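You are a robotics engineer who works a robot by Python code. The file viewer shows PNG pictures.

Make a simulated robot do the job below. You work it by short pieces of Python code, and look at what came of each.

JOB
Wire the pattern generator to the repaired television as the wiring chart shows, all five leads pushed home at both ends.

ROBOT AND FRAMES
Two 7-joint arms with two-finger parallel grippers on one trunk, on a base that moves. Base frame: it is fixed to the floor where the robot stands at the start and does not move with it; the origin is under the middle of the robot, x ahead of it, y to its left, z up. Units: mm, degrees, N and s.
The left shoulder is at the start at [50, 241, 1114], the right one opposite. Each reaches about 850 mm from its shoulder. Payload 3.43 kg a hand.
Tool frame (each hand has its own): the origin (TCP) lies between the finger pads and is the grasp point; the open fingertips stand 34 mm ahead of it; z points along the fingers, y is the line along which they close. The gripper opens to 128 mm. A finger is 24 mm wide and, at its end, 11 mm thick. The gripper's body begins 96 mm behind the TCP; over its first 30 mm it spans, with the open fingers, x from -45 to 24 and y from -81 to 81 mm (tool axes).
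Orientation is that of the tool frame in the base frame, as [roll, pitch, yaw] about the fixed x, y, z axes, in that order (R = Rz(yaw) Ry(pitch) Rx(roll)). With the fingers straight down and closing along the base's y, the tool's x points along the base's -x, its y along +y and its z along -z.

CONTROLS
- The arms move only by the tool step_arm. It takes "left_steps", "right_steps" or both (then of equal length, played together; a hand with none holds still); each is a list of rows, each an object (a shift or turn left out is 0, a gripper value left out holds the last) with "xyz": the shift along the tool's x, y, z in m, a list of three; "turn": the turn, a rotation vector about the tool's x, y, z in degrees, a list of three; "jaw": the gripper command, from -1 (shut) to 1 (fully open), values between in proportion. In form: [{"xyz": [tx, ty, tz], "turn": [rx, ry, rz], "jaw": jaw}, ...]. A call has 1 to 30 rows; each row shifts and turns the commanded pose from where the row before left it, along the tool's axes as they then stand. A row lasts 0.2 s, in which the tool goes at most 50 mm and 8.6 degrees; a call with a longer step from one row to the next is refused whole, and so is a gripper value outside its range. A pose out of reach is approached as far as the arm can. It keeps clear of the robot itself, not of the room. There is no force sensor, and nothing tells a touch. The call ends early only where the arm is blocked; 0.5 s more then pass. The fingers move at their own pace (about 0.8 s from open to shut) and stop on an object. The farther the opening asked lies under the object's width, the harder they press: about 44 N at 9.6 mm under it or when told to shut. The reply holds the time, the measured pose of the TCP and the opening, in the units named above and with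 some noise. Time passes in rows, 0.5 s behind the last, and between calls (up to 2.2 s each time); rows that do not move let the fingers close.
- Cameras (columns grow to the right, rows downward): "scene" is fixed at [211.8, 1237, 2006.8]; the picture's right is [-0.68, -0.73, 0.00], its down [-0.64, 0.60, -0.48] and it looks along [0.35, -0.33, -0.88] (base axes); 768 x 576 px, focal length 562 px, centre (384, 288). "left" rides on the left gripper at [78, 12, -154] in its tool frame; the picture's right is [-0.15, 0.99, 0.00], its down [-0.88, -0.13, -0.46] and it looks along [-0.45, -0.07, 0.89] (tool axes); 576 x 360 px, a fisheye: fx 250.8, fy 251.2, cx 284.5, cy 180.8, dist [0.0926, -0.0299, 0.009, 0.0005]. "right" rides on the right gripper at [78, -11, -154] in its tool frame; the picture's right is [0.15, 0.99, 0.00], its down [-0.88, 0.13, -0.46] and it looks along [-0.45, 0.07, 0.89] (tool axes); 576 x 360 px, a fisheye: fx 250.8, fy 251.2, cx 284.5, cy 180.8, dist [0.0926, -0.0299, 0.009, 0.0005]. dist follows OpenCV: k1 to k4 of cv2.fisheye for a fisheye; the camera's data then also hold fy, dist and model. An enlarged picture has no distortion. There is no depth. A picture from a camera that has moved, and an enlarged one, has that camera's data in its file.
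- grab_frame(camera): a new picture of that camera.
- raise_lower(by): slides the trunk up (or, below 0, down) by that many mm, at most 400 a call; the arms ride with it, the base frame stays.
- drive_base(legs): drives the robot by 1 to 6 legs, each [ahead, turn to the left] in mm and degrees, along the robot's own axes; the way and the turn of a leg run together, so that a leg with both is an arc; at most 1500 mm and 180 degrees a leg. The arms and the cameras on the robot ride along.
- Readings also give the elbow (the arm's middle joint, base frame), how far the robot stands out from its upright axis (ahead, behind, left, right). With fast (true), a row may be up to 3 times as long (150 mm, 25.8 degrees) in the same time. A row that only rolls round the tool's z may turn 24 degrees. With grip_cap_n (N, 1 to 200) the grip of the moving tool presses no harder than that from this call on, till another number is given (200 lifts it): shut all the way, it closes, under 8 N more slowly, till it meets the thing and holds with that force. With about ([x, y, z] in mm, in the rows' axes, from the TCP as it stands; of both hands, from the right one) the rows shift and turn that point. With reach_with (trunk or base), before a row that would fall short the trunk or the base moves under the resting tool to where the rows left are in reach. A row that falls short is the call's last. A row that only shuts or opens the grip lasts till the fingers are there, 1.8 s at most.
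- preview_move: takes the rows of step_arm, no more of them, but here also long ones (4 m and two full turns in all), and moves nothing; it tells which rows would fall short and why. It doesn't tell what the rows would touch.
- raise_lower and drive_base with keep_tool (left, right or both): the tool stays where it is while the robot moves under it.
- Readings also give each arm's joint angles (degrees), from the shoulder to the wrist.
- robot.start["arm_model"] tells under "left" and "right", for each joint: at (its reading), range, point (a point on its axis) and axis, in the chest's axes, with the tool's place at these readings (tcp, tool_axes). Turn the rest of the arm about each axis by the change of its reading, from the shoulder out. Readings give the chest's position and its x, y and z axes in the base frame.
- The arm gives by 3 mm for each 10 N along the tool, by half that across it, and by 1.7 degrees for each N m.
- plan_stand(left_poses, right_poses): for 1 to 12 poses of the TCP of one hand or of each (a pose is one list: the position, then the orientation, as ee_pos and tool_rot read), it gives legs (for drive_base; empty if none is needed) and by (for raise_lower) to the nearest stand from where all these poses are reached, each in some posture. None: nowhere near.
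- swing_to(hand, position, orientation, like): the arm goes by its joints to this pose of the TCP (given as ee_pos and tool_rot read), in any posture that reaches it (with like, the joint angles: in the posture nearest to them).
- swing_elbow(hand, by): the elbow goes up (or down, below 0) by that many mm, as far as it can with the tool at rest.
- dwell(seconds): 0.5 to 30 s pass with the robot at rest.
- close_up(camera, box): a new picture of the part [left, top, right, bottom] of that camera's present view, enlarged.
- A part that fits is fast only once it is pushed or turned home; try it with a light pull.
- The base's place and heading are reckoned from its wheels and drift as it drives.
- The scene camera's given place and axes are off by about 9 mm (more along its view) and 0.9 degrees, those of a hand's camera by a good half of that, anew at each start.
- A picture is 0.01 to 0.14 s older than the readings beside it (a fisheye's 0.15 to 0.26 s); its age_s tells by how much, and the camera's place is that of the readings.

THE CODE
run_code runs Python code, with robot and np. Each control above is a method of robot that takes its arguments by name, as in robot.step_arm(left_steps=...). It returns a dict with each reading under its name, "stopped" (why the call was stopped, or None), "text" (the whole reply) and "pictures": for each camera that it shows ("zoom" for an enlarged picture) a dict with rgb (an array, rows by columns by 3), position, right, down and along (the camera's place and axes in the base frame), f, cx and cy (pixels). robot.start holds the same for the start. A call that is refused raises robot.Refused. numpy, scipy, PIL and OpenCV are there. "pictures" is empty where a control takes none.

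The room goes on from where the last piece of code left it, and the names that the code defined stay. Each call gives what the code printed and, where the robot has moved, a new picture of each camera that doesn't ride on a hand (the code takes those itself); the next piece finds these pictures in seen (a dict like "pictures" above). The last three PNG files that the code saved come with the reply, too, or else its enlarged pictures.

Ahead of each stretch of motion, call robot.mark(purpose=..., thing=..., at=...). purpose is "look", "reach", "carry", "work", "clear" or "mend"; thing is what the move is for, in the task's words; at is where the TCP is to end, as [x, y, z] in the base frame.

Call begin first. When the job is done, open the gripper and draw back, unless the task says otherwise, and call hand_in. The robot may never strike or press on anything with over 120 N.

Request:
begin()

```text
The code runs in /workdir/runs/start0.
t: 0.0
left_ee_pos: [246.5, 280.2, 1278.4]
left_tool_rot: [-180.0, 0.0, -180.0]
left_opening: 128.1
left_joint angles: [10.6, 144.2, 33.7, 93.3, -24.5, 115.2, -147.8]
left_elbow: [20.9, 413.9, 1373.9]
right_ee_pos: [371.4, 20.1, 1210.9]
right_tool_rot: [-180.0, -0.1, 179.9]
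right_opening: 128.1
right_joint angles: [128.1, 2.6, -77.4, 66.8, 122.7, -115.2, 76.1]
right_elbow: [293.4, -236.0, 1308.6]
trunk travel left (down, up): [-285.0, 116.0]
robot x, y, heading: [0.4, 2.0, 0.0]
stands out: [417.0, 280.0, 487.0, 302.0]
chest position: [0.5, 0.6, 1113.6]
chest axes: [[1.0, 0.0, 0.0], [0.0, 1.0, 0.0], [0.0, 0.0, 1.0]]
at 0 s; pictures: scene
```

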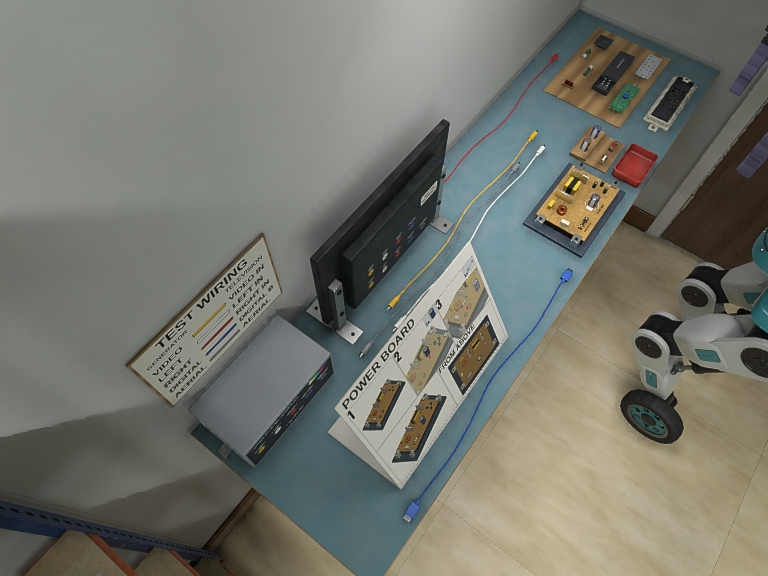

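```python
print(robot.start.keys())
for k,v in robot.start.items():
    if k!='pictures': print(k,v)
p=robot.start['pictures']['scene']
print({k:v for k,v in p.items() if k!='rgb'})
from PIL import Image
def save(pic,name):
    Image.fromarray(pic['rgb']).save(name)
r=robot.close_up(camera='scene',box=[110,220,310,420]); save(r['pictures']['zoom'],'a.png')
print({k:v for k,v in r['pictures']['zoom'].items() if k!='rgb'}, r['pictures']['zoom']['rgb'].shape)
r=robot.close_up(camera='scene',box=[330,180,470,320]); save(r['pictures']['zoom'],'b.png')
r=robot.close_up(camera='scene',box=[220,340,350,470]); save(r['pictures']['zoom'],'c.png')
```

```text
dict_keys(['stopped', 'text', 't', 'left_ee_pos', 'left_tool_rot', 'left_opening', 'left_joint angles', 'left_elbow', 'right_ee_pos', 'right_tool_rot', 'right_opening', 'right_joint angles', 'right_elbow', 'trunk travel left (down, up)', 'robot x, y, heading', 'stands out', 'chest position', 'chest axes', 'pictures', 'arm_model'])
stopped None
text t: 0.0
left_ee_pos: [246.5, 280.2, 1278.4]
left_tool_rot: [-180.0, 0.0, -180.0]
left_opening: 128.1
left_joint angles: [10.6, 144.2, 33.7, 93.3, -24.5, 115.2, -147.8]
left_elbow: [20.9, 413.9, 1373.9]
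right_ee_pos: [371.4, 20.1, 1210.9]
right_tool_rot: [-180.0, -0.1, 179.9]
right_opening: 128.1
right_joint angles: [128.1, 2.6, -77.4, 66.8, 122.7, -115.2, 76.1]
right_elbow: [293.4, -236.0, 1308.6]
trunk travel left (down, up): [-285.0, 116.0]
robot x, y, heading: [0.4, 2.0, 0.0]
stands out: [417.0, 280.0, 487.0, 302.0]
chest position: [0.5, 0.6, 1113.6]
chest axes: [[1.0, 0.0, 0.0], [0.0, 1.0, 0.0], [0.0, 0.0, 1.0]]
t 0.0
left_ee_pos [246.5, 280.2, 1278.4]
left_tool_rot [-180.0, 0.0, -180.0]
left_opening 128.1
left_joint angles [10.6, 144.2, 33.7, 93.3, -24.5, 115.2, -147.8]
left_elbow [20.9, 413.9, 1373.9]
right_ee_pos [371.4, 20.1, 1210.9]
right_tool_rot [-180.0, -0.1, 179.9]
right_opening 128.1
right_joint angles [128.1, 2.6, -77.4, 66.8, 122.7, -115.2, 76.1]
right_elbow [293.4, -236.0, 1308.6]
trunk travel left (down, up) [-285.0, 116.0]
robot x, y, heading [0.4, 2.0, 0.0]
stands out [417.0, 280.0, 487.0, 302.0]
chest position [0.5, 0.6, 1113.6]
chest axes [[1.0, 0.0, 0.0], [0.0, 1.0, 0.0], [0.0, 0.0, 1.0]]
arm_model {'left': {'at': [10.63, 144.24, 33.66, 93.28, -24.54, 115.16, -147.76], 'range': [[-66.0, 170.0], [-23.0, 147.0], [-147.0, 147.0], [2.0, 144.0], [-164.0, 164.0], [-115.0, 115.0], [-172.0, 172.0]], 'point': [[50.0, 176.7, 0.0], [50.0, 241.1, 0.0], [36.1, 295.5, 74.2], [18.8, 413.3, 256.7], [90.1, 378.2, 314.0], [246.3, 279.7, 400.8], [246.3, 279.7, 345.8]], 'axis': [[0.0, -1.0, 0.0], [0.9828, 0.0, 0.1845], [0.1497, -0.5844, -0.7975], [0.6345, 0.6754, -0.3758], [-0.7656, 0.4825, -0.4255], [0.5331, 0.846, 0.0001], [-0.0004, 0.0002, 1.0]], 'slides': [False, False, False, False, False, False, False], 'tcp': [246.4, 279.7, 164.8], 'tool_axes': [[-1.0, -0.0003, -0.0004], [-0.0003, 1.0, -0.0002], [0.0004, -0.0002, -1.0]]}, 'right': {'at': [128.15, 2.61, -77.45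, 66.82, 122.71, -115.17, 76.07], 'range': [[-66.0, 170.0], [-23.0, 147.0], [-147.0, 147.0], [2.0, 144.0], [-164.0, 164.0], [-115.0, 115.0], [-172.0, 172.0]], 'point': [[50.0, -176.8, 0.0], [50.0, -241.2, 0.0], [123.1, -245.4, 57.4], [291.6, -235.8, 195.3], [327.7, -160.0, 245.9], [372.2, 19.2, 332.6], [372.2, 19.2, 277.6]], 'axis': [[0.0, -1.0, 0.0], [0.6177, 0.0, -0.7864], [0.7856, -0.0456, 0.6171], [-0.6107, -0.2171, 0.7615], [0.218, 0.8784, 0.4252], [0.9706, -0.2409, 0.0], [0.0001, 0.0, -1.0]], 'slides': [False, False, False, False, False, False, False], 'tcp': [372.2, 19.2, 96.6], 'tool_axes': [[-1.0, 0.0001, -0.0001], [0.0001, 1.0, 0.0], [0.0001, 0.0, -1.0]]}}
{'position': array([ 211.8, 1237. , 2006.8]), 'right': array([-0.6833, -0.7301,  0.    ]), 'down': array([-0.6404,  0.5994, -0.4802]), 'along': array([ 0.3506, -0.3281, -0.8771]), 'f': 562.1, 'cx': 384.0, 'cy': 288.0, 'age_s': 0.075}
{'position': array([ 211.8, 1237. , 2006.8]), 'right': array([-0.6833, -0.7301,  0.    ]), 'down': array([-0.6404,  0.5994, -0.4802]), 'along': array([ 0.3506, -0.3281, -0.8771]), 'f': 1618.9, 'cx': 885.1, 'cy': 195.8, 'age_s': 0.075} (576, 768, 3)
at 0 s; pictures: a.png, b.png, c.png
```

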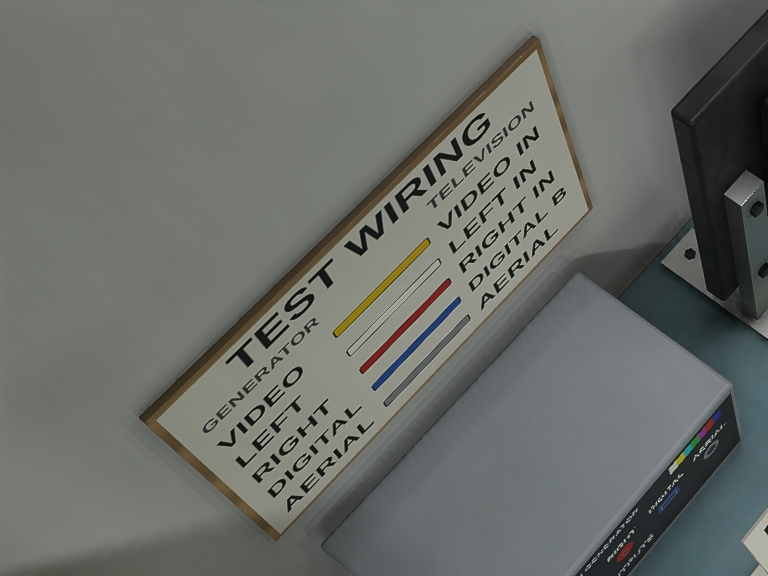

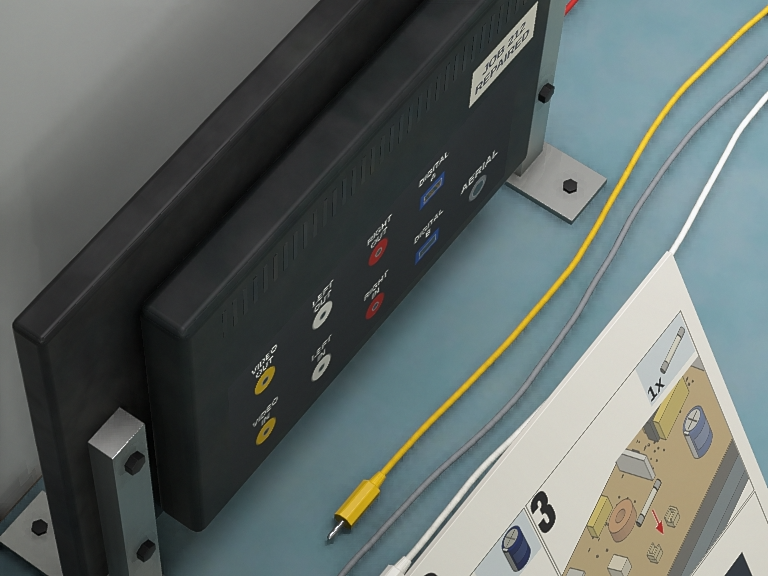

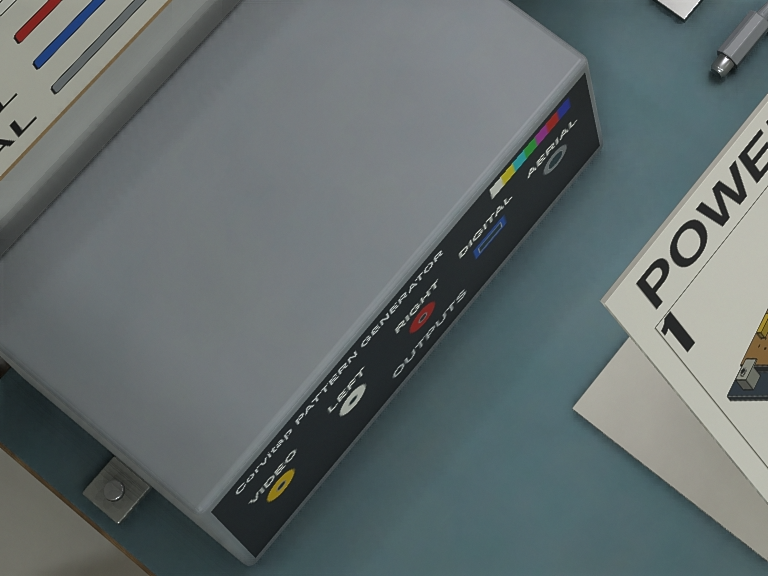

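```python
for c in ['left','right']:
    r=robot.grab_frame(camera=c); p=r['pictures'][c]; save(p,c+'.png'); print({k:v for k,v in p.items() if k!='rgb'})
r=robot.close_up(camera='scene',box=[430,30,600,200]); save(r['pictures']['zoom'],'a.png')
```

```text
{'position': array([ 169.3,  290. , 1431.6]), 'right': array([ 0.1458,  0.9893, -0.001 ]), 'down': array([ 0.8807, -0.1294,  0.4557]), 'along': array([ 0.4507, -0.0673, -0.8902]), 'f': 250.8, 'cx': 284.5, 'cy': 180.8, 'fy': 251.2, 'dist': array([ 0.0926, -0.0299,  0.009 ,  0.0005]), 'model': 'fisheye', 'age_s': 0.224}
{'position': array([ 294.7,    6.4, 1364.9]), 'right': array([-1.452e-01,  9.894e-01,  1.000e-04]), 'down': array([0.8805, 0.1292, 0.4562]), 'along': array([ 0.4513,  0.0663, -0.8899]), 'f': 250.8, 'cx': 284.5, 'cy': 180.8, 'fy': 251.2, 'dist': array([ 0.0926, -0.0299,  0.009 ,  0.0005]), 'model': 'fisheye', 'age_s': 0.193}
at 0 s; pictures: left.png, right.png, a.png
```

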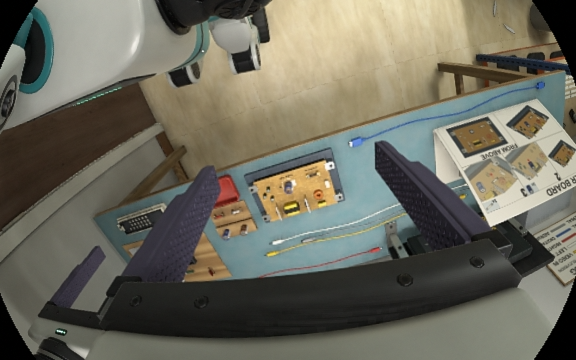

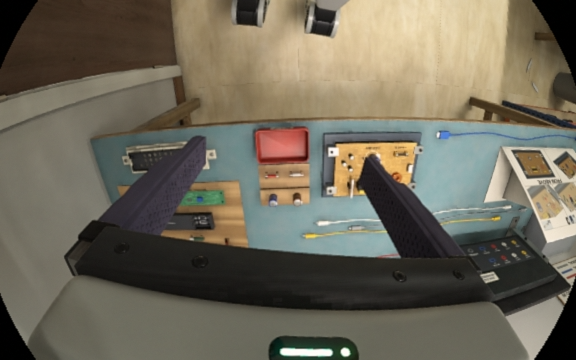

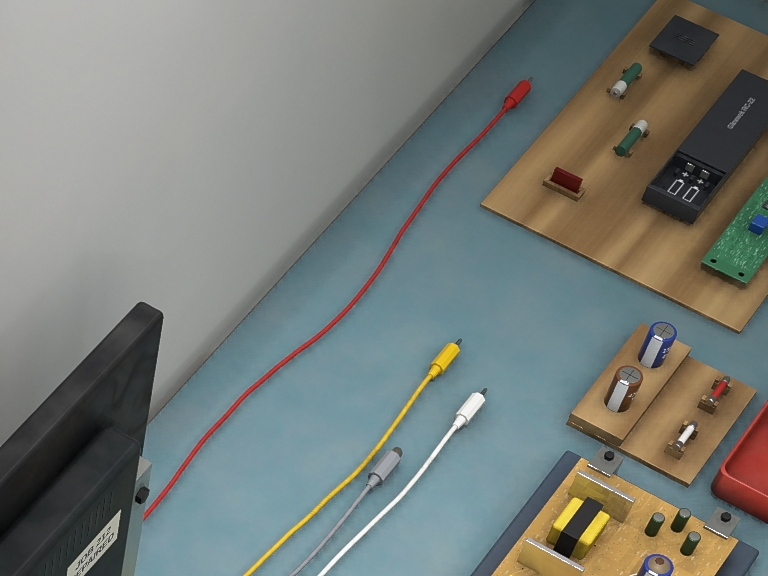

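```python
import cv2
from scipy.spatial.transform import Rotation as Rot
def ray(p,u,v):
    if p.get('model')=='fisheye':
        K=np.array([[p['f'],0,p['cx']],[0,p['fy'],p['cy']],[0,0,1.]])
        xy=cv2.fisheye.undistortPoints(np.array([[[u,v]]],float),K,np.array(p['dist'],float))[0,0]
    else:
        xy=[(u-p['cx'])/p['f'],(v-p['cy'])/p.get('fy',p['f'])]
    d=xy[0]*np.array(p['right'])+xy[1]*np.array(p['down'])+np.array(p['along'])
    return np.array(p['position'],float),d/np.linalg.norm(d)
def onz(p,u,v,z):
    o,d=ray(p,u,v); return o+d*(z-o[2])/d[2]
def onplane(p,u,v,pt,n):
    o,d=ray(p,u,v); n=np.array(n,float); return o+d*((np.array(pt)-o)@n)/(d@n)
def tri(*obs):
    A=np.zeros((3,3));b=np.zeros(3);rs=[]
    for p,u,v in obs:
        o,d=ray(p,u,v);M=np.eye(3)-np.outer(d,d);A+=M;b+=M@o;rs.append((o,M))
    x=np.linalg.solve(A,b)
    return x,[round(float(np.linalg.norm(M@(x-o))),1) for o,M in rs]
def proj(p,X):
    X=np.atleast_2d(np.array(X,float))-np.array(p['position'])
    c=np.stack([X@np.array(p['right']),X@np.array(p['down']),X@np.array(p['along'])],1)
    if p.get('model')=='fisheye':
        r=np.hypot(c[:,0],c[:,1]);th=np.arctan2(r,c[:,2]);k=p['dist']
        td=th*(1+k[0]*th**2+k[1]*th**4+k[2]*th**6+k[3]*th**8)
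        s=td/np.maximum(r,1e-9)
        out=np.stack([p['f']*c[:,0]*s+p['cx'],p['fy']*c[:,1]*s+p['cy']],1)
    else:
        out=np.stack([p['f']*c[:,0]/c[:,2]+p['cx'],p.get('fy',p['f'])*c[:,1]/c[:,2]+p['cy']],1)
    return out[0] if len(out)==1 else out
np.set_printoptions(precision=1,suppress=True,linewidth=150)
PICS={}
def zoom(cam,box,name):
    p=robot.close_up(camera=cam,box=[int(round(b)) for b in box])['pictures']['zoom']; PICS[name]=p; save(p,name+'.png'); return p
def grab(cam,name):
    p=robot.grab_frame(camera=cam)['pictures'][cam]; PICS[name]=p; save(p,name+'.png'); return p
S0=robot.start['pictures']['scene']
p=zoom('left',[240,110,420,290],'L0a'); print({k:v for k,v in p.items() if k!='rgb'},p['rgb'].shape)
p=zoom('right',[280,110,480,270],'R0a'); print({k:v for k,v in p.items() if k!='rgb'},p['rgb'].shape)
p=zoom('scene',[480,110,680,300],'S0a')
```

```text
{'position': array([ 169.3,  290. , 1431.6]), 'right': array([ 0.1,  1. , -0. ]), 'down': array([ 0.9, -0.1,  0.5]), 'along': array([ 0.5, -0.1, -0.9]), 'f': 713.7, 'cx': 134.9, 'cy': 221.9, 'age_s': 0.224} (576, 576, 3)
{'position': array([ 294.7,    6.4, 1364.9]), 'right': array([-0.1,  1. ,  0. ]), 'down': array([0.9, 0.1, 0.5]), 'along': array([ 0.5,  0.1, -0.9]), 'f': 585.3, 'cx': 10.8, 'cy': 259.7, 'age_s': 0.193} (576, 576, 3)
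at 0 s; pictures: L0a.png, R0a.png, S0a.png
```

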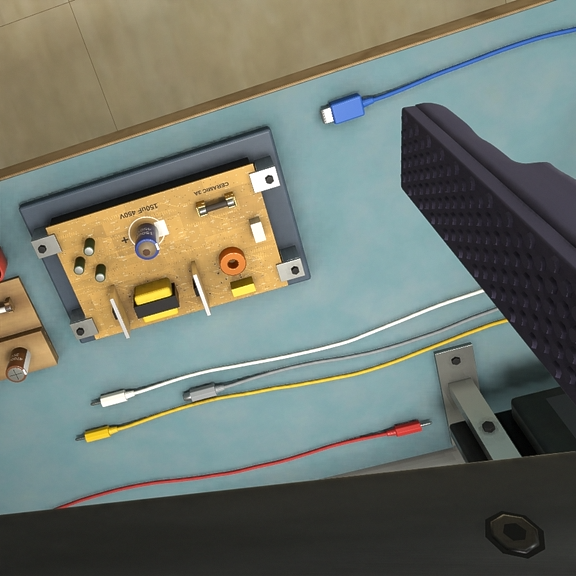

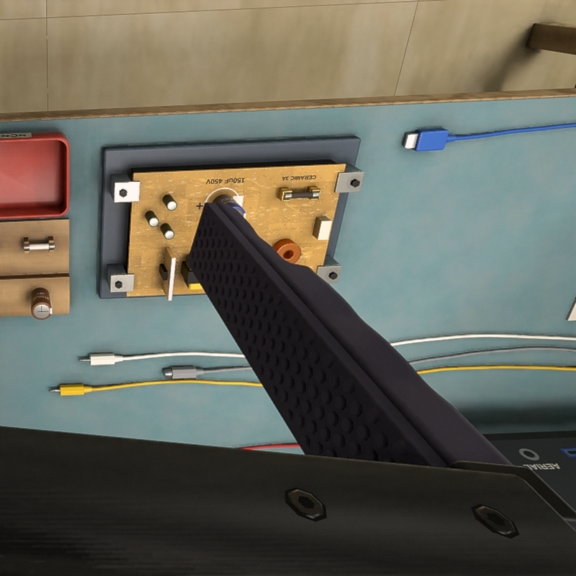

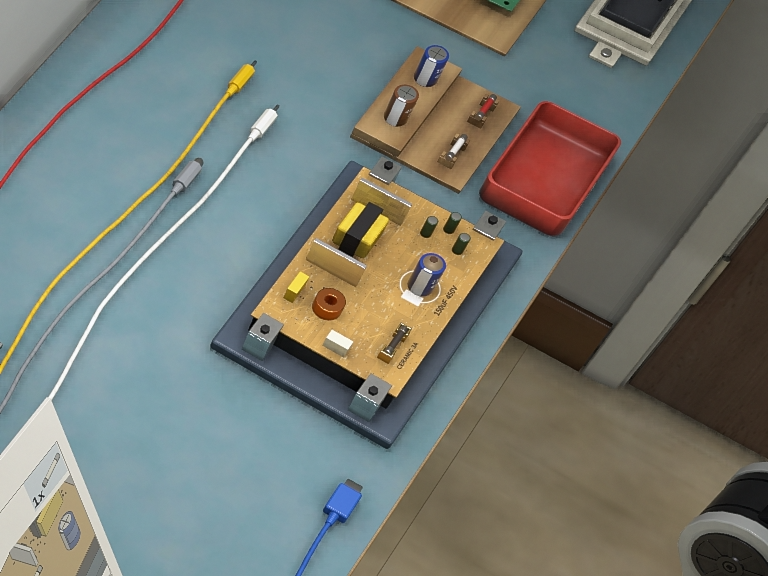

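```python
L,R,S=PICS['L0a'],PICS['R0a'],PICS['S0a']
pts={'yel':((97,434),(72,389),(242,78)),'wht':((114,398),(103,359),(264,122)),'gry':((202,392),(183,373),(188,175)),'blu':((347,108),(432,140),(343,501)),
'bolt1':((270,179),(356,182),(373,391)),'bolt2':((296,270),(333,275),(265,329)),'bolt3':((42,248),(123,192),(493,220)),'bolt4':((80,331),(118,284),(388,166))}
for k,(a,b,c) in pts.items():
    print(k,tri((L,*a),(R,*b)),tri((L,*a),(R,*b),(S,*c)),tri((L,*a),(S,*c)),tri((R,*b),(S,*c)))
```

```text
yel (array([764.7, 154.1, 785.8]), [5.7, 5.7]) (array([751.9, 151. , 808.1]), [8.1, 10.0, 11.1]) (array([749.5, 157.6, 820. ]), [7.4, 7.4]) (array([752.1, 145.7, 807.4]), [9.5, 9.5])
wht (array([713.4, 182.8, 785.6]), [5.6, 5.6]) (array([702.2, 178.7, 808.5]), [8.5, 10.2, 11.6]) (array([700.2, 185.3, 820.6]), [7.9, 7.9]) (array([702.5, 173.2, 808.1]), [9.8, 9.8])
gry (array([718.2, 284.7, 787.4]), [5.3, 5.3]) (array([708.2, 277.9, 808.8]), [8.1, 10.1, 11.9]) (array([706.9, 282.9, 819.7]), [8.0, 8.0]) (array([709. , 272.5, 808.1]), [10.0, 10.0])
blu (array([398.9, 452.5, 787.3]), [6.8, 6.8]) (array([399.1, 441.6, 807.8]), [8.4, 11.6, 11.5]) (array([401.4, 446.4, 819.2]), [7.0, 7.0]) (array([400.1, 435.6, 805.4]), [10.3, 10.3])
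bolt1 (array([443.7, 371.9, 822.7]), [7.5, 7.5]) (array([442.6, 363.9, 840.7]), [8.3, 11.8, 10.8]) (array([444.3, 369.3, 852.5]), [6.2, 6.2]) (array([442.9, 357.8, 838.8]), [10.1, 10.1])
bolt2 (array([546.7, 392. , 820.8]), [7.3, 7.3]) (array([541.8, 382.2, 841.3]), [8.8, 12.1, 11.7]) (array([542.3, 387.4, 853.6]), [7.1, 7.1]) (array([542.4, 375.8, 839.1]), [10.6, 10.6])
bolt3 (array([486.5, 148.1, 821.5]), [6.5, 6.5]) (array([483.2, 145.8, 840.1]), [8.0, 9.9, 9.5]) (array([483. , 154.3, 853. ]), [6.0, 6.0]) (array([482.8, 140.6, 840.1]), [8.6, 8.6])
bolt4 (array([590. , 167.3, 820.1]), [6.2, 6.2]) (array([583.1, 164.2, 839.6]), [8.0, 9.8, 9.7]) (array([581.9, 171.7, 852. ]), [6.2, 6.2]) (array([582.8, 158.8, 839.2]), [8.7, 8.7])
at 0 s; pictures: none, as the robot has not moved
```

```python
def zoomtiles(cam='scene'):
    tiles=[]
    for x0 in range(130,760,160):
        for y0 in range(0,576,120):
            box=[x0,y0,min(x0+160,768),min(y0+120,576)]
            tiles.append(robot.close_up(camera=cam,box=box)['pictures']['zoom'])
    return tiles
T0=zoomtiles()
from PIL import ImageDraw
def planview(tiles,z,xr=(300,1000),yr=(-250,1450),s=0.85,name='plan.png'):
    W=int((yr[1]-yr[0])*s);H=int((xr[1]-xr[0])*s)
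    uu,vv=np.meshgrid(np.arange(W),np.arange(H))
    X=np.stack([xr[1]-vv/s,yr[1]-uu/s,np.full(uu.shape,z)],-1).reshape(-1,3)
    img=np.zeros((H,W,3),np.uint8)
    for p in tiles:
        q=proj(p,X).reshape(H,W,2).astype(np.float32)
        h,w=p['rgb'].shape[:2]
        m=(q[...,0]>=0)&(q[...,0]<w-1)&(q[...,1]>=0)&(q[...,1]<h-1)
        o=cv2.remap(p['rgb'],q[...,0],q[...,1],cv2.INTER_LINEAR)
        img[m]=o[m]
    im=Image.fromarray(img);d=ImageDraw.Draw(im,'RGBA')
    for x in range(int(np.ceil(xr[0]/100)*100),xr[1],100):
        v=(xr[1]-x)*s;d.line([0,v,W,v],fill=(255,255,0,70));d.text((2,v),str(x),fill=(255,255,0))
    for y in range(int(np.ceil(yr[0]/100)*100),yr[1],100):
        u=(yr[1]-y)*s;d.line([u,0,u,H],fill=(255,255,0,70));d.text((u,2),str(y),fill=(255,255,0))
    im.save(name)
planview(T0,812)
```

```text
at 0 s; pictures: plan.png
```

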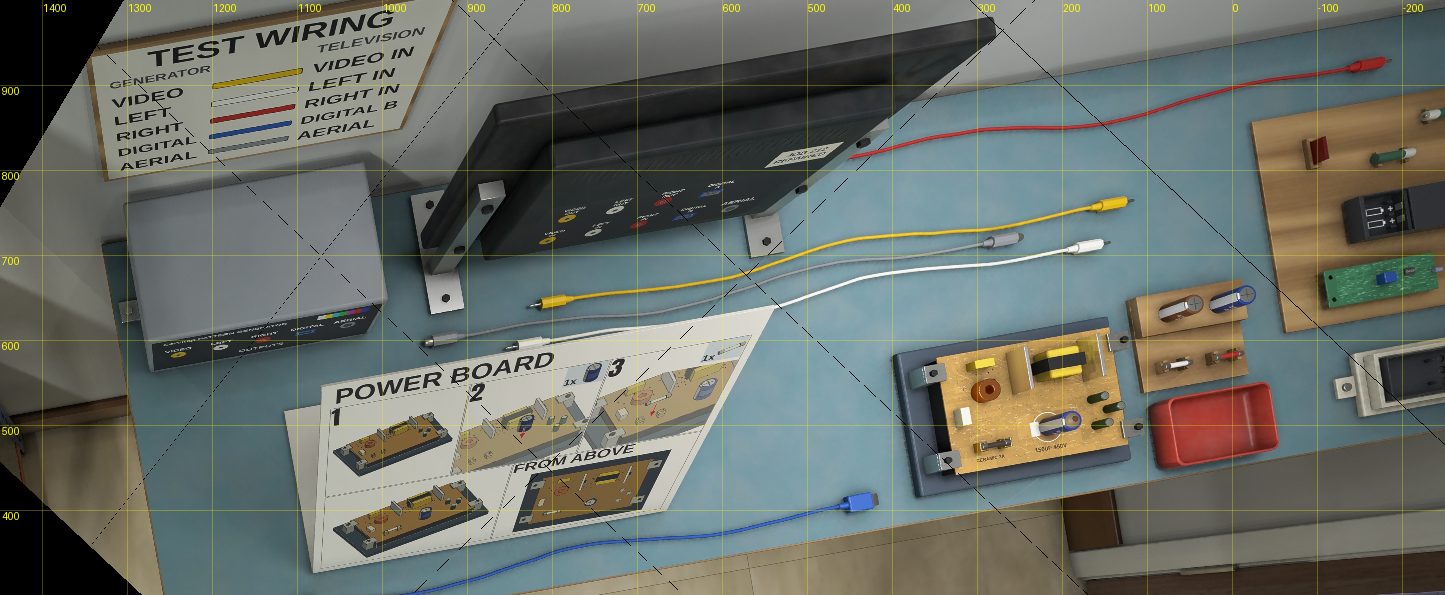

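```python
p=zoom('scene',[300,220,540,500],'S0card')
p=zoom('left',[410,70,576,250],'L0card')
p=zoom('right',[440,120,576,320],'R0card')
```

```text
at 0 s; pictures: S0card.png, L0card.png, R0card.png
```

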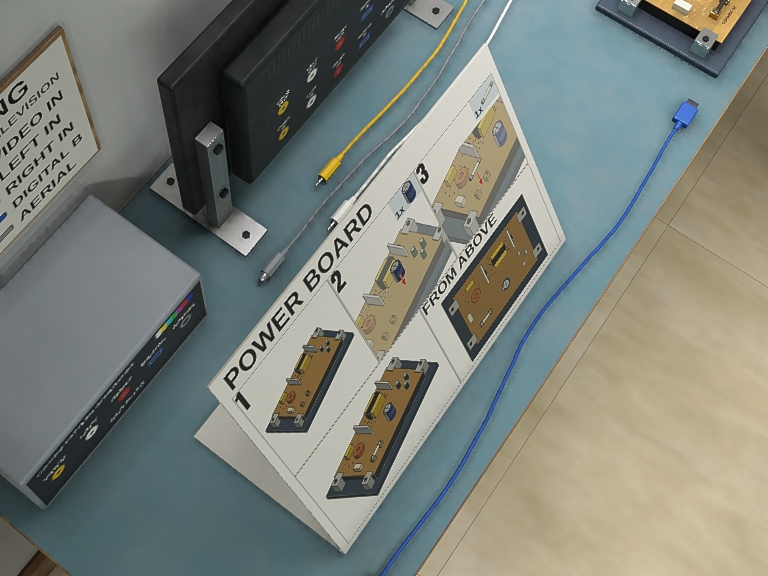

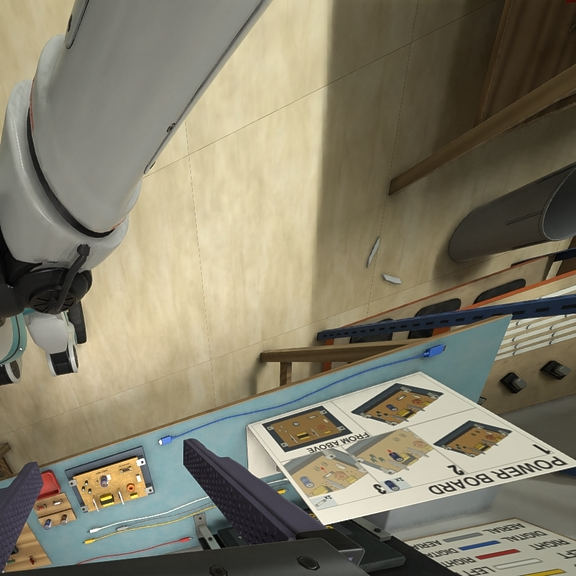

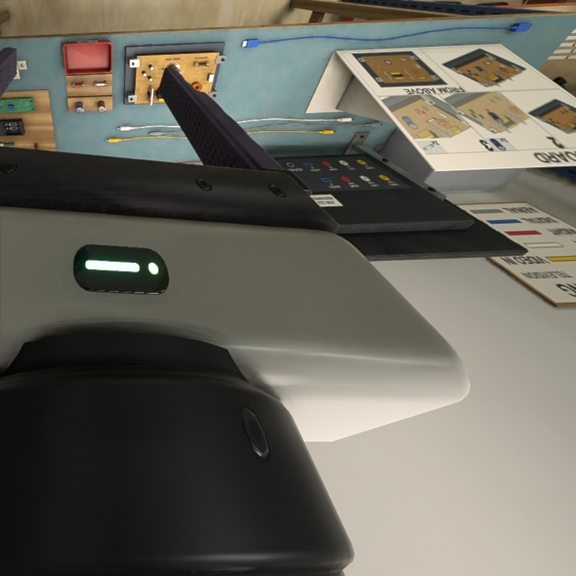

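```python
p=zoom('scene',[280,110,480,350],'S0tv')
p=zoom('scene',[170,300,370,480],'S0gen')
p=zoom('scene',[340,270,440,370],'S0ends')
```

```text
at 0 s; pictures: S0tv.png, S0gen.png, S0ends.png
```

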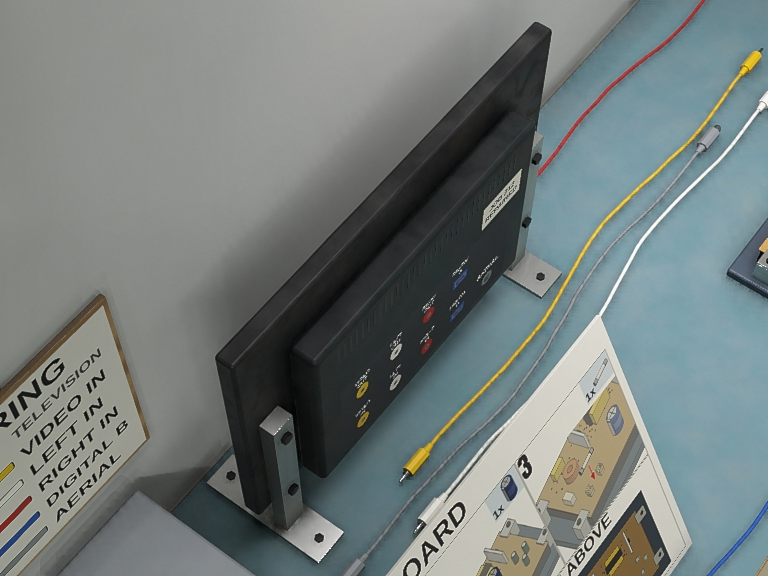

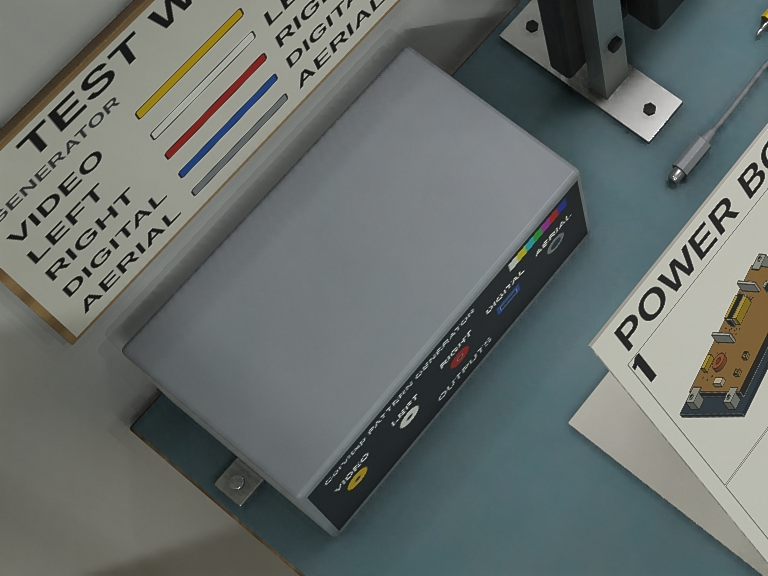

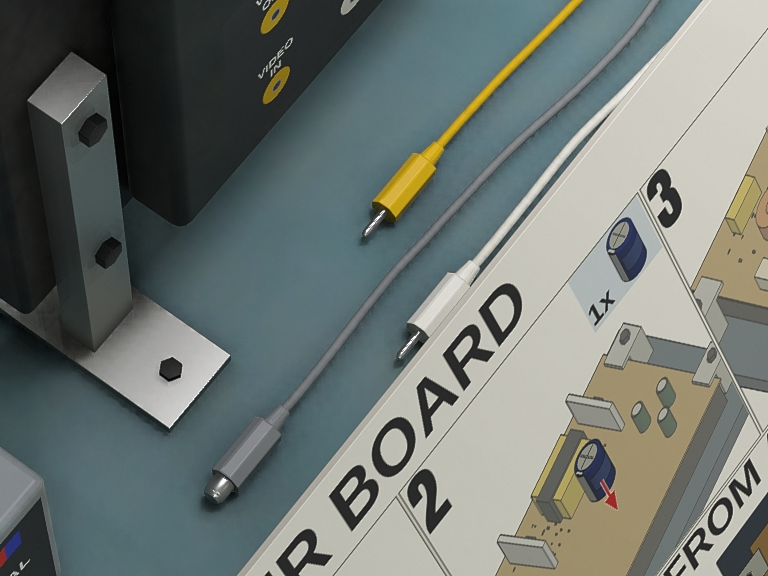

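```python
p=zoom('right',[465,215,545,295],'R0tv')
p=zoom('right',[475,135,555,215],'R0prop')
p=zoom('left',[425,95,525,195],'L0prop')
```

```text
at 0 s; pictures: R0tv.png, R0prop.png, L0prop.png
```

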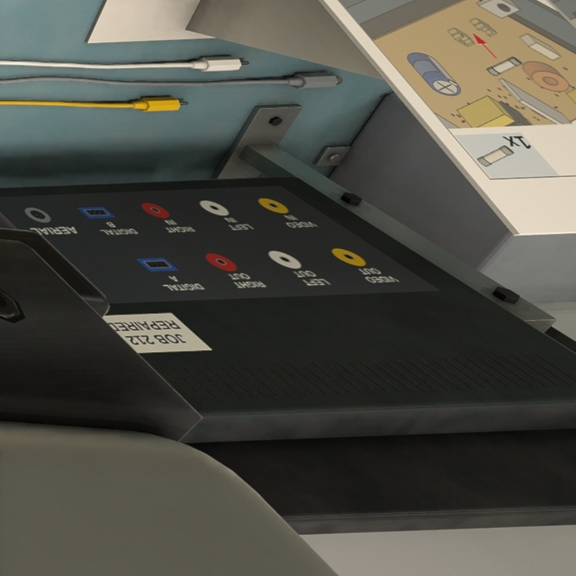

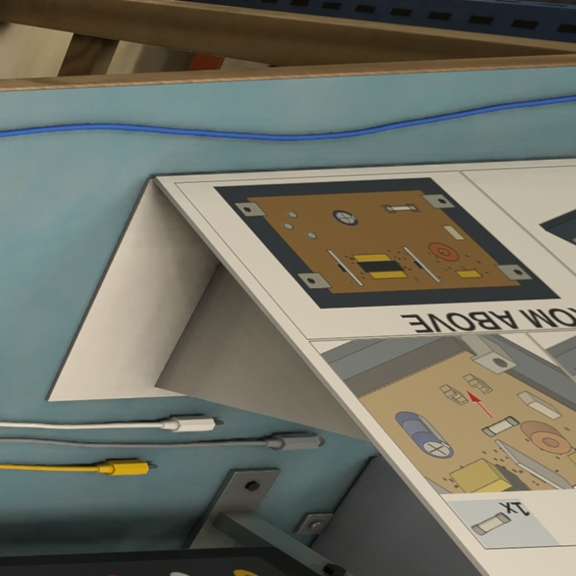

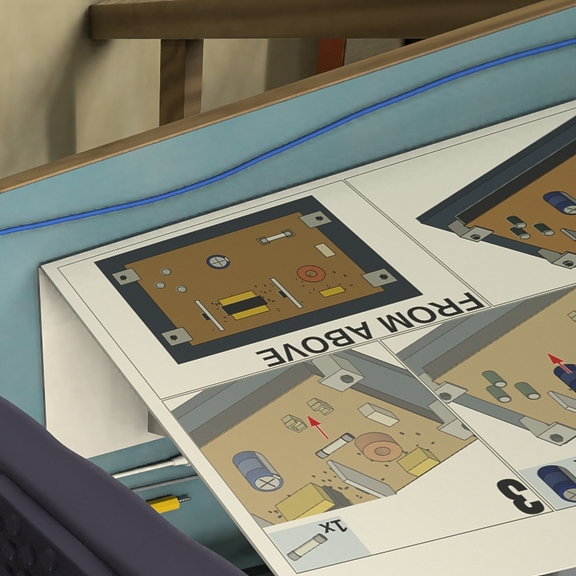

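```python
from scipy.optimize import least_squares
p=zoom('scene',[330,180,470,320],'S0b'); p=zoom('scene',[220,340,350,470],'S0c'); p=zoom('scene',[430,30,600,200],'S0red'); p=zoom('scene',[370,470,460,560],'S0blue')
OBS={}
for k,(a,b,c) in pts.items(): OBS[k]=[('L0a',*a),('R0a',*b),('S0a',*c)]
OBS.update({
'cTR':[('S0card',487,43),('L0card',321,526),('R0card',433,169)],
'cBR':[('S0card',565,241),('L0prop',39,265),('R0prop',153,176)],
'cBL':[('S0card',345,554),('L0card',420,372),('R0card',499,44)],
'cPR':[('L0prop',47,455),('R0prop',48,401)],
'tvV':[('S0b',266,431),('R0tv',272,205)],'tvL':[('S0b',321,367),('R0tv',214,208)],'tvR':[('S0b',374,306),('R0tv',155,211)],'tvD':[('S0b',427,247),('R0tv',97,213)],'tvA':[('S0b',477,188),('R0tv',37,215)],
'tvVo':[('S0b',265,380),('R0tv',348,257)],'tvLo':[('S0b',322,315),('R0tv',285,259)],'tvRo':[('S0b',378,252),('R0tv',221,262)],'tvDo':[('S0b',433,190),('R0tv',156,264)],
'yel2':[('S0ends',405,187),('R0tv',163,104),('L0prop',163,505)],'gry2':[('S0ends',249,452),('R0tv',318,81)],'wht2':[('S0ends',439,304),('R0tv',222,64)],
'tvbolt':[('S0ends',171,369),('R0tv',275,121)],
'tvbolt2':[('S0b',570,186),('L0a',456,361)],
'blu2':[('L0card',433,352),('R0card',521,27),('S0',411,511)],
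})
PICS['S0']=S0
def camof(n): return {'S':'scene','L':'left','R':'right'}[n[0]]
def corr(p,c):
    # c: 6-vector in camera axes (mm, deg)
    Rc=np.stack([p['right'],p['down'],p['along']],1).astype(float)
    u,_,vt=np.linalg.svd(Rc);Rc=u@vt
    R2=Rc@Rot.from_rotvec(np.radians(c[3:])).as_matrix()
    q=dict(p);q['position']=np.array(p['position'])+Rc@c[:3];q['right'],q['down'],q['along']=R2.T
    return q
names=list(OBS)
X0=np.array([tri(*[(PICS[n],u,v) for n,u,v in OBS[k]])[0] for k in names])
def res(x):
    C={'scene':x[:6],'left':x[6:12],'right':x[12:18]};X=x[19:].reshape(-1,3);r=[]
    cp={n:corr(PICS[n],C[camof(n)]) for n in set(o[0] for k in names for o in OBS[k])}
    for k,Xk in zip(names,X):
        for n,u,v in OBS[k]:
            r+=list((proj(cp[n],Xk)-[u,v])/1.0)
        if k in('yel','wht','gry','yel2','wht2','gry2','blu','blu2'): r.append((Xk[2]-x[18]-6.5)/1.0)
    r+=list(x[:6]/[5,5,8,.55,.55,.55])+list(x[6:12]/[3,3,4,.35,.35,.35])+list(x[12:18]/[3,3,4,.35,.35,.35])
    return np.array(r)
s=least_squares(res,np.r_[np.zeros(18),800,X0.ravel()])
np.set_printoptions(precision=2)
print(s.x[:19],np.sqrt(np.mean(s.fun**2)))
CAL={'scene':s.x[:6],'left':s.x[6:12],'right':s.x[12:18]}
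P3=dict(zip(names,s.x[19:].reshape(-1,3)))
d=P3['tvV']-P3['tvA'];d2=P3['cBL']-P3['cBR'];d3=P3['tvbolt']-P3['tvbolt2']
print([np.degrees(np.arctan2(-e[0],e[1])) for e in(d,d2,d3)])
for k in names: print(k,P3[k])
```

```text
[ -0.84   7.36   6.07  -0.41   0.49  -0.56  -4.59  -2.93  -0.83   0.08  -0.22   0.36   1.9    5.77  -0.6    0.28   0.43   0.62 804.57] 0.8958586724421267
[np.float64(10.36789825367442), np.float64(10.31416423400119), np.float64(10.292808426936594)]
yel [741.89 152.11 810.64]
wht [693.02 179.66 810.94]
gry [699.57 278.17 810.85]
blu [393.42 443.04 811.35]
bolt1 [436.66 365.13 843.85]
bolt2 [535.4  382.68 843.74]
bolt3 [475.86 147.97 843.49]
bolt4 [575.03 165.65 842.4 ]
cTR [ 532.59  692.88 1065.89]
cBR [384.07 668.96 805.59]
cBL [ 308.92 1081.9   807.37]
cPR [571.32 707.86 797.96]
tvV [660.41 842.27 896.41]
tvL [669.4  793.22 897.14]
tvR [678.59 744.42 897.03]
tvD [686.73 695.3  897.32]
tvA [696.37 645.71 896.88]
tvVo [660.49 842.34 951.94]
tvLo [669.26 793.53 952.09]
tvRo [678.18 744.26 952.17]
tvDo [687.15 694.22 951.96]
yel2 [624.04 804.99 811.78]
gry2 [580.51 930.15 811.76]
wht2 [576.29 830.8  811.29]
tvbolt [629.4  928.19 807.94]
tvbolt2 [697.22 554.7  809.96]
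blu2 [ 266.48 1093.19  809.95]
at 0 s; pictures: S0c.png, S0red.png, S0blue.png
```

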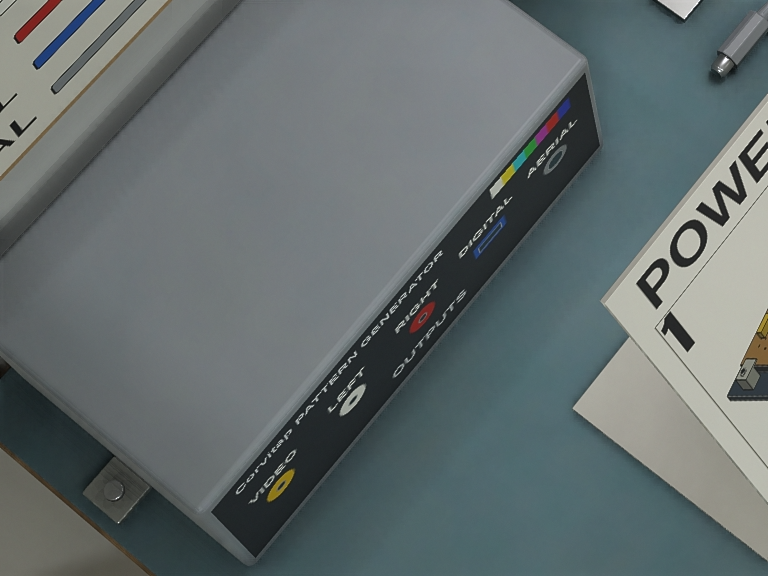

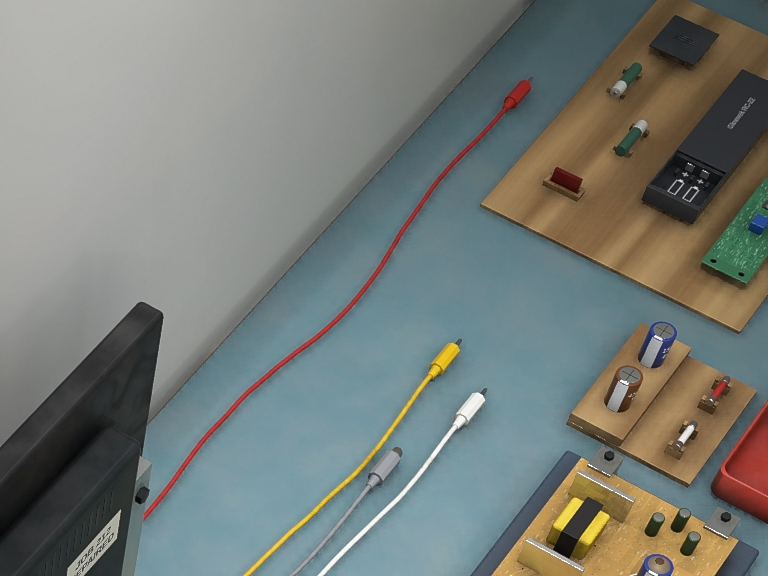

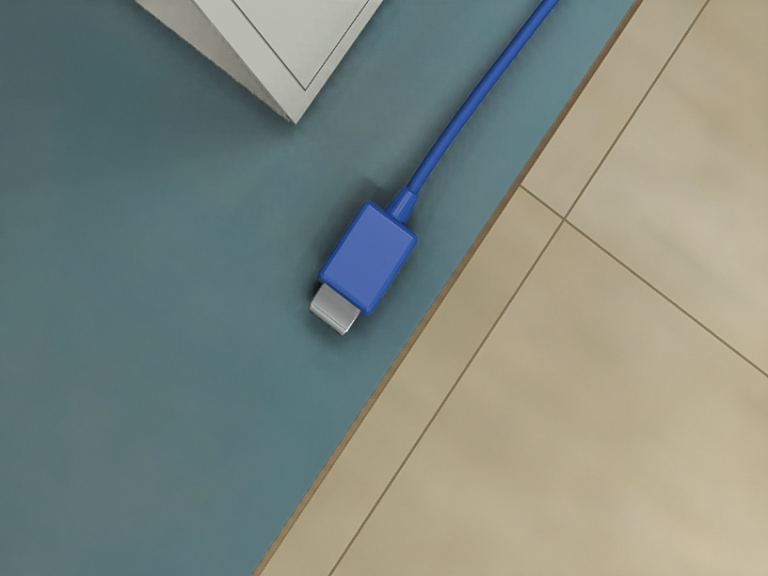

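```python
TH=np.radians(10.32)
RB=Rot.from_euler('z',TH).as_matrix()
def B(X): return RB.T@np.array(X,float)
def W(b): return RB@np.array(b,float)
def cp(n): return corr(PICS[n],CAL[camof(n)])
ZB=804.6
np.set_printoptions(precision=1)
for k in names: print(k,B(P3[k]))
print('front edge',[B(onz(cp('S0blue'),u,v,ZB)) for u,v in[(253,575),(636,2)]])
print('back edge',[B(onz(cp('S0red'),u,v,ZB)) for u,v in[(150,425),(530,5)]])
print('left edge',[B(onz(cp('S0gen'),u,v,ZB)) for u,v in[(133,428),(300,572)]])
print('plate BL',B(onz(cp('S0c'),574,408,ZB+2)))
g=[B(onz(cp('S0c'),u,v,ZB+3)) for u,v in[(254,563),(603,147)]];print('gen bottom',g)
ng=(g[0][0]+g[1][0])/2
for k,(u,v) in dict(V=(280,486),L=(352,400),R=(422,318),D=(490,238),A=(555,159),tl=(210,512),tr=(586,70)).items():
    print('gen',k,B(onplane(cp('S0c'),u,v,W([ng,0,0]),W([1,0,0]))))
nt=B(P3['tvR'])[0]
for k,(u,v) in dict(tl=(318,363),tr=(533,135),bl=(326,475)).items():
    print('tv box',k,B(onplane(cp('S0tv'),u,v,W([nt,0,0]),W([1,0,0]))))
print('panel top',tri((cp('S0tv'),228,365),(cp('R0card'),528,250)),B(tri((cp('S0tv'),228,365),(cp('R0card'),528,250))[0]))
print('red R',B(onz(cp('S0red'),518,94,ZB+6.5)),'red L',B(onz(cp('L0a'),409,429,ZB+6.5)))
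print('strut foot',B(onz(cp('R0prop'),157,386,ZB+2)),'plate',B(onz(cp('R0prop'),48,401,ZB+2)))
print('card TL',B(onz(cp('S0card'),208,386,1066)))
print('floor things',[B(onz(cp('L0card'),u,v,0)) for u,v in[(392,191),(450,255),(470,225),(320,338),(262,356),(375,250),(392,280)]])
p=zoom('scene',[398,215,428,252],'a');p=zoom('scene',[292,378,322,405],'b');p=zoom('right',[470,225,495,255],'c')
```

```text
yel [757.1  16.7 810.6]
wht [714.   52.6 810.9]
gry [738.1 148.3 810.8]
blu [466.4 365.4 811.4]
bolt1 [495.  281.  843.9]
bolt2 [595.3 280.6 843.7]
bolt3 [494.7  60.3 843.5]
bolt4 [595.4  60.  842.4]
cTR [ 648.1  586.3 1065.9]
cBR [497.7 589.3 805.6]
cBL [ 497.7 1009.1  807.4]
cPR [688.9 594.1 798. ]
tvV [800.6 710.3 896.4]
tvL [800.7 660.5 897.1]
tvR [801.  610.8 897. ]
tvD [800.2 561.  897.3]
tvA [800.8 510.5 896.9]
tvVo [800.7 710.4 951.9]
tvLo [800.6 660.8 952.1]
tvRo [800.5 610.7 952.2]
tvDo [800.4 559.9 952. ]
yel2 [758.2 680.2 811.8]
gry2 [737.7 811.1 811.8]
wht2 [715.8 714.1 811.3]
tvbolt [785.5 800.4 807.9]
tvbolt2 [785.3 420.8 810. ]
blu2 [ 458.  1027.8  809.9]
front edge [array([ 431.7, 1120.1,  804.6]), array([431.5, 912.7, 804.6])]
back edge [array([915.1, 222.5, 804.6]), array([ 917.6, -428.6,  804.6])]
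left edge [array([ 915.8, 1183.9,  804.6]), array([ 765. , 1184.4,  804.6])]
plate BL [ 688.5 1008.8  806.6]
gen bottom [array([ 760.6, 1153. ,  807.6]), array([759.9, 899.4, 807.6])]
gen V [ 760.2 1122.6  858. ]
gen L [ 760.2 1074.4  858.5]
gen R [ 760.2 1026.4  857.2]
gen D [760.2 978.  856.4]
gen A [760.2 929.9 858.3]
gen tl [ 760.2 1151.4  914. ]
gen tr [760.2 900.4 914. ]
tv box tl [ 801.   767.  1072.9]
tv box tr [ 801.   457.7 1059.4]
tv box bl [801.  767.1 871. ]
panel top (array([ 672.5,  966.2, 1115.1]), [2.5, 2.5]) [ 834.7  830.1 1115.1]
red R [ 864.6 -304.1  811.1] red L [866.5 356.2 811.1]
strut foot [678.  671.6 806.6] plate [688.5 587.1 806.6]
card TL [ 649.3 1008.1 1066. ]
floor things [array([   1.7, 1673.2,    0. ]), array([ 330.8, 1985.1,    0. ]), array([ 239.9, 2035.9,    0. ]), array([ 497.8, 1429.3,    0. ]), array([ 485.3, 1126.9,    0. ]), array([ 192.8, 1641.8,    0. ]), array([ 345.7, 1744.4,    0. ])]
at 0 s; pictures: a.png, b.png, c.png
```

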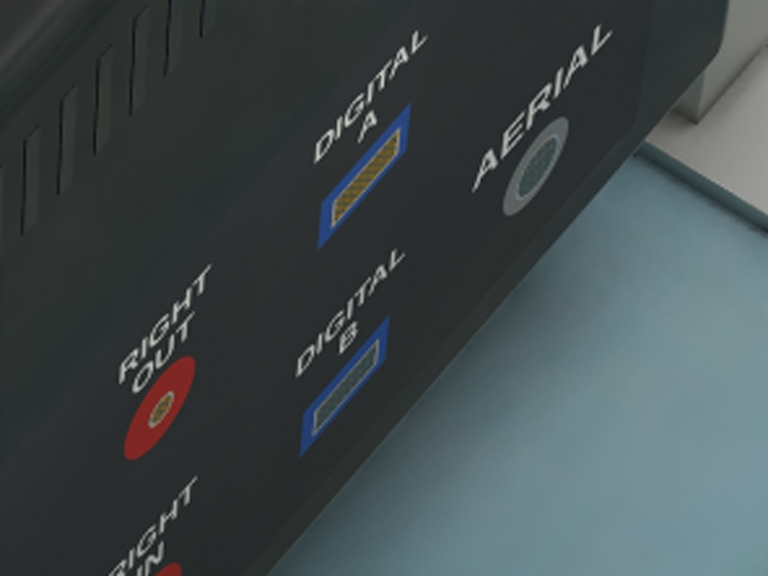

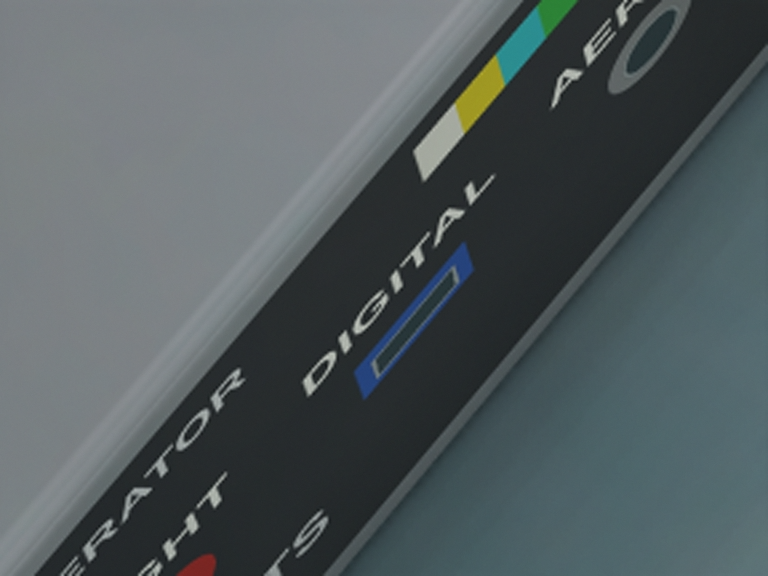

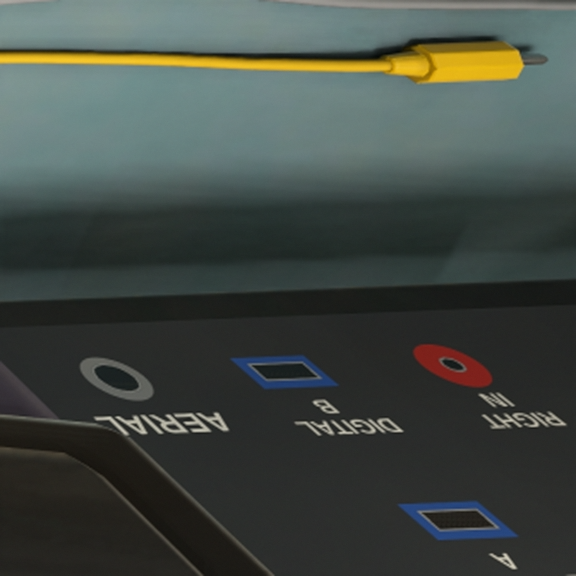

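```python
p=zoom('left',[10,235,130,355],'a');p=zoom('scene',[600,180,768,460],'Sbase');p=zoom('left',[0,0,290,140],'Lbase')
```

```text
at 0 s; pictures: a.png, Sbase.png, Lbase.png
```

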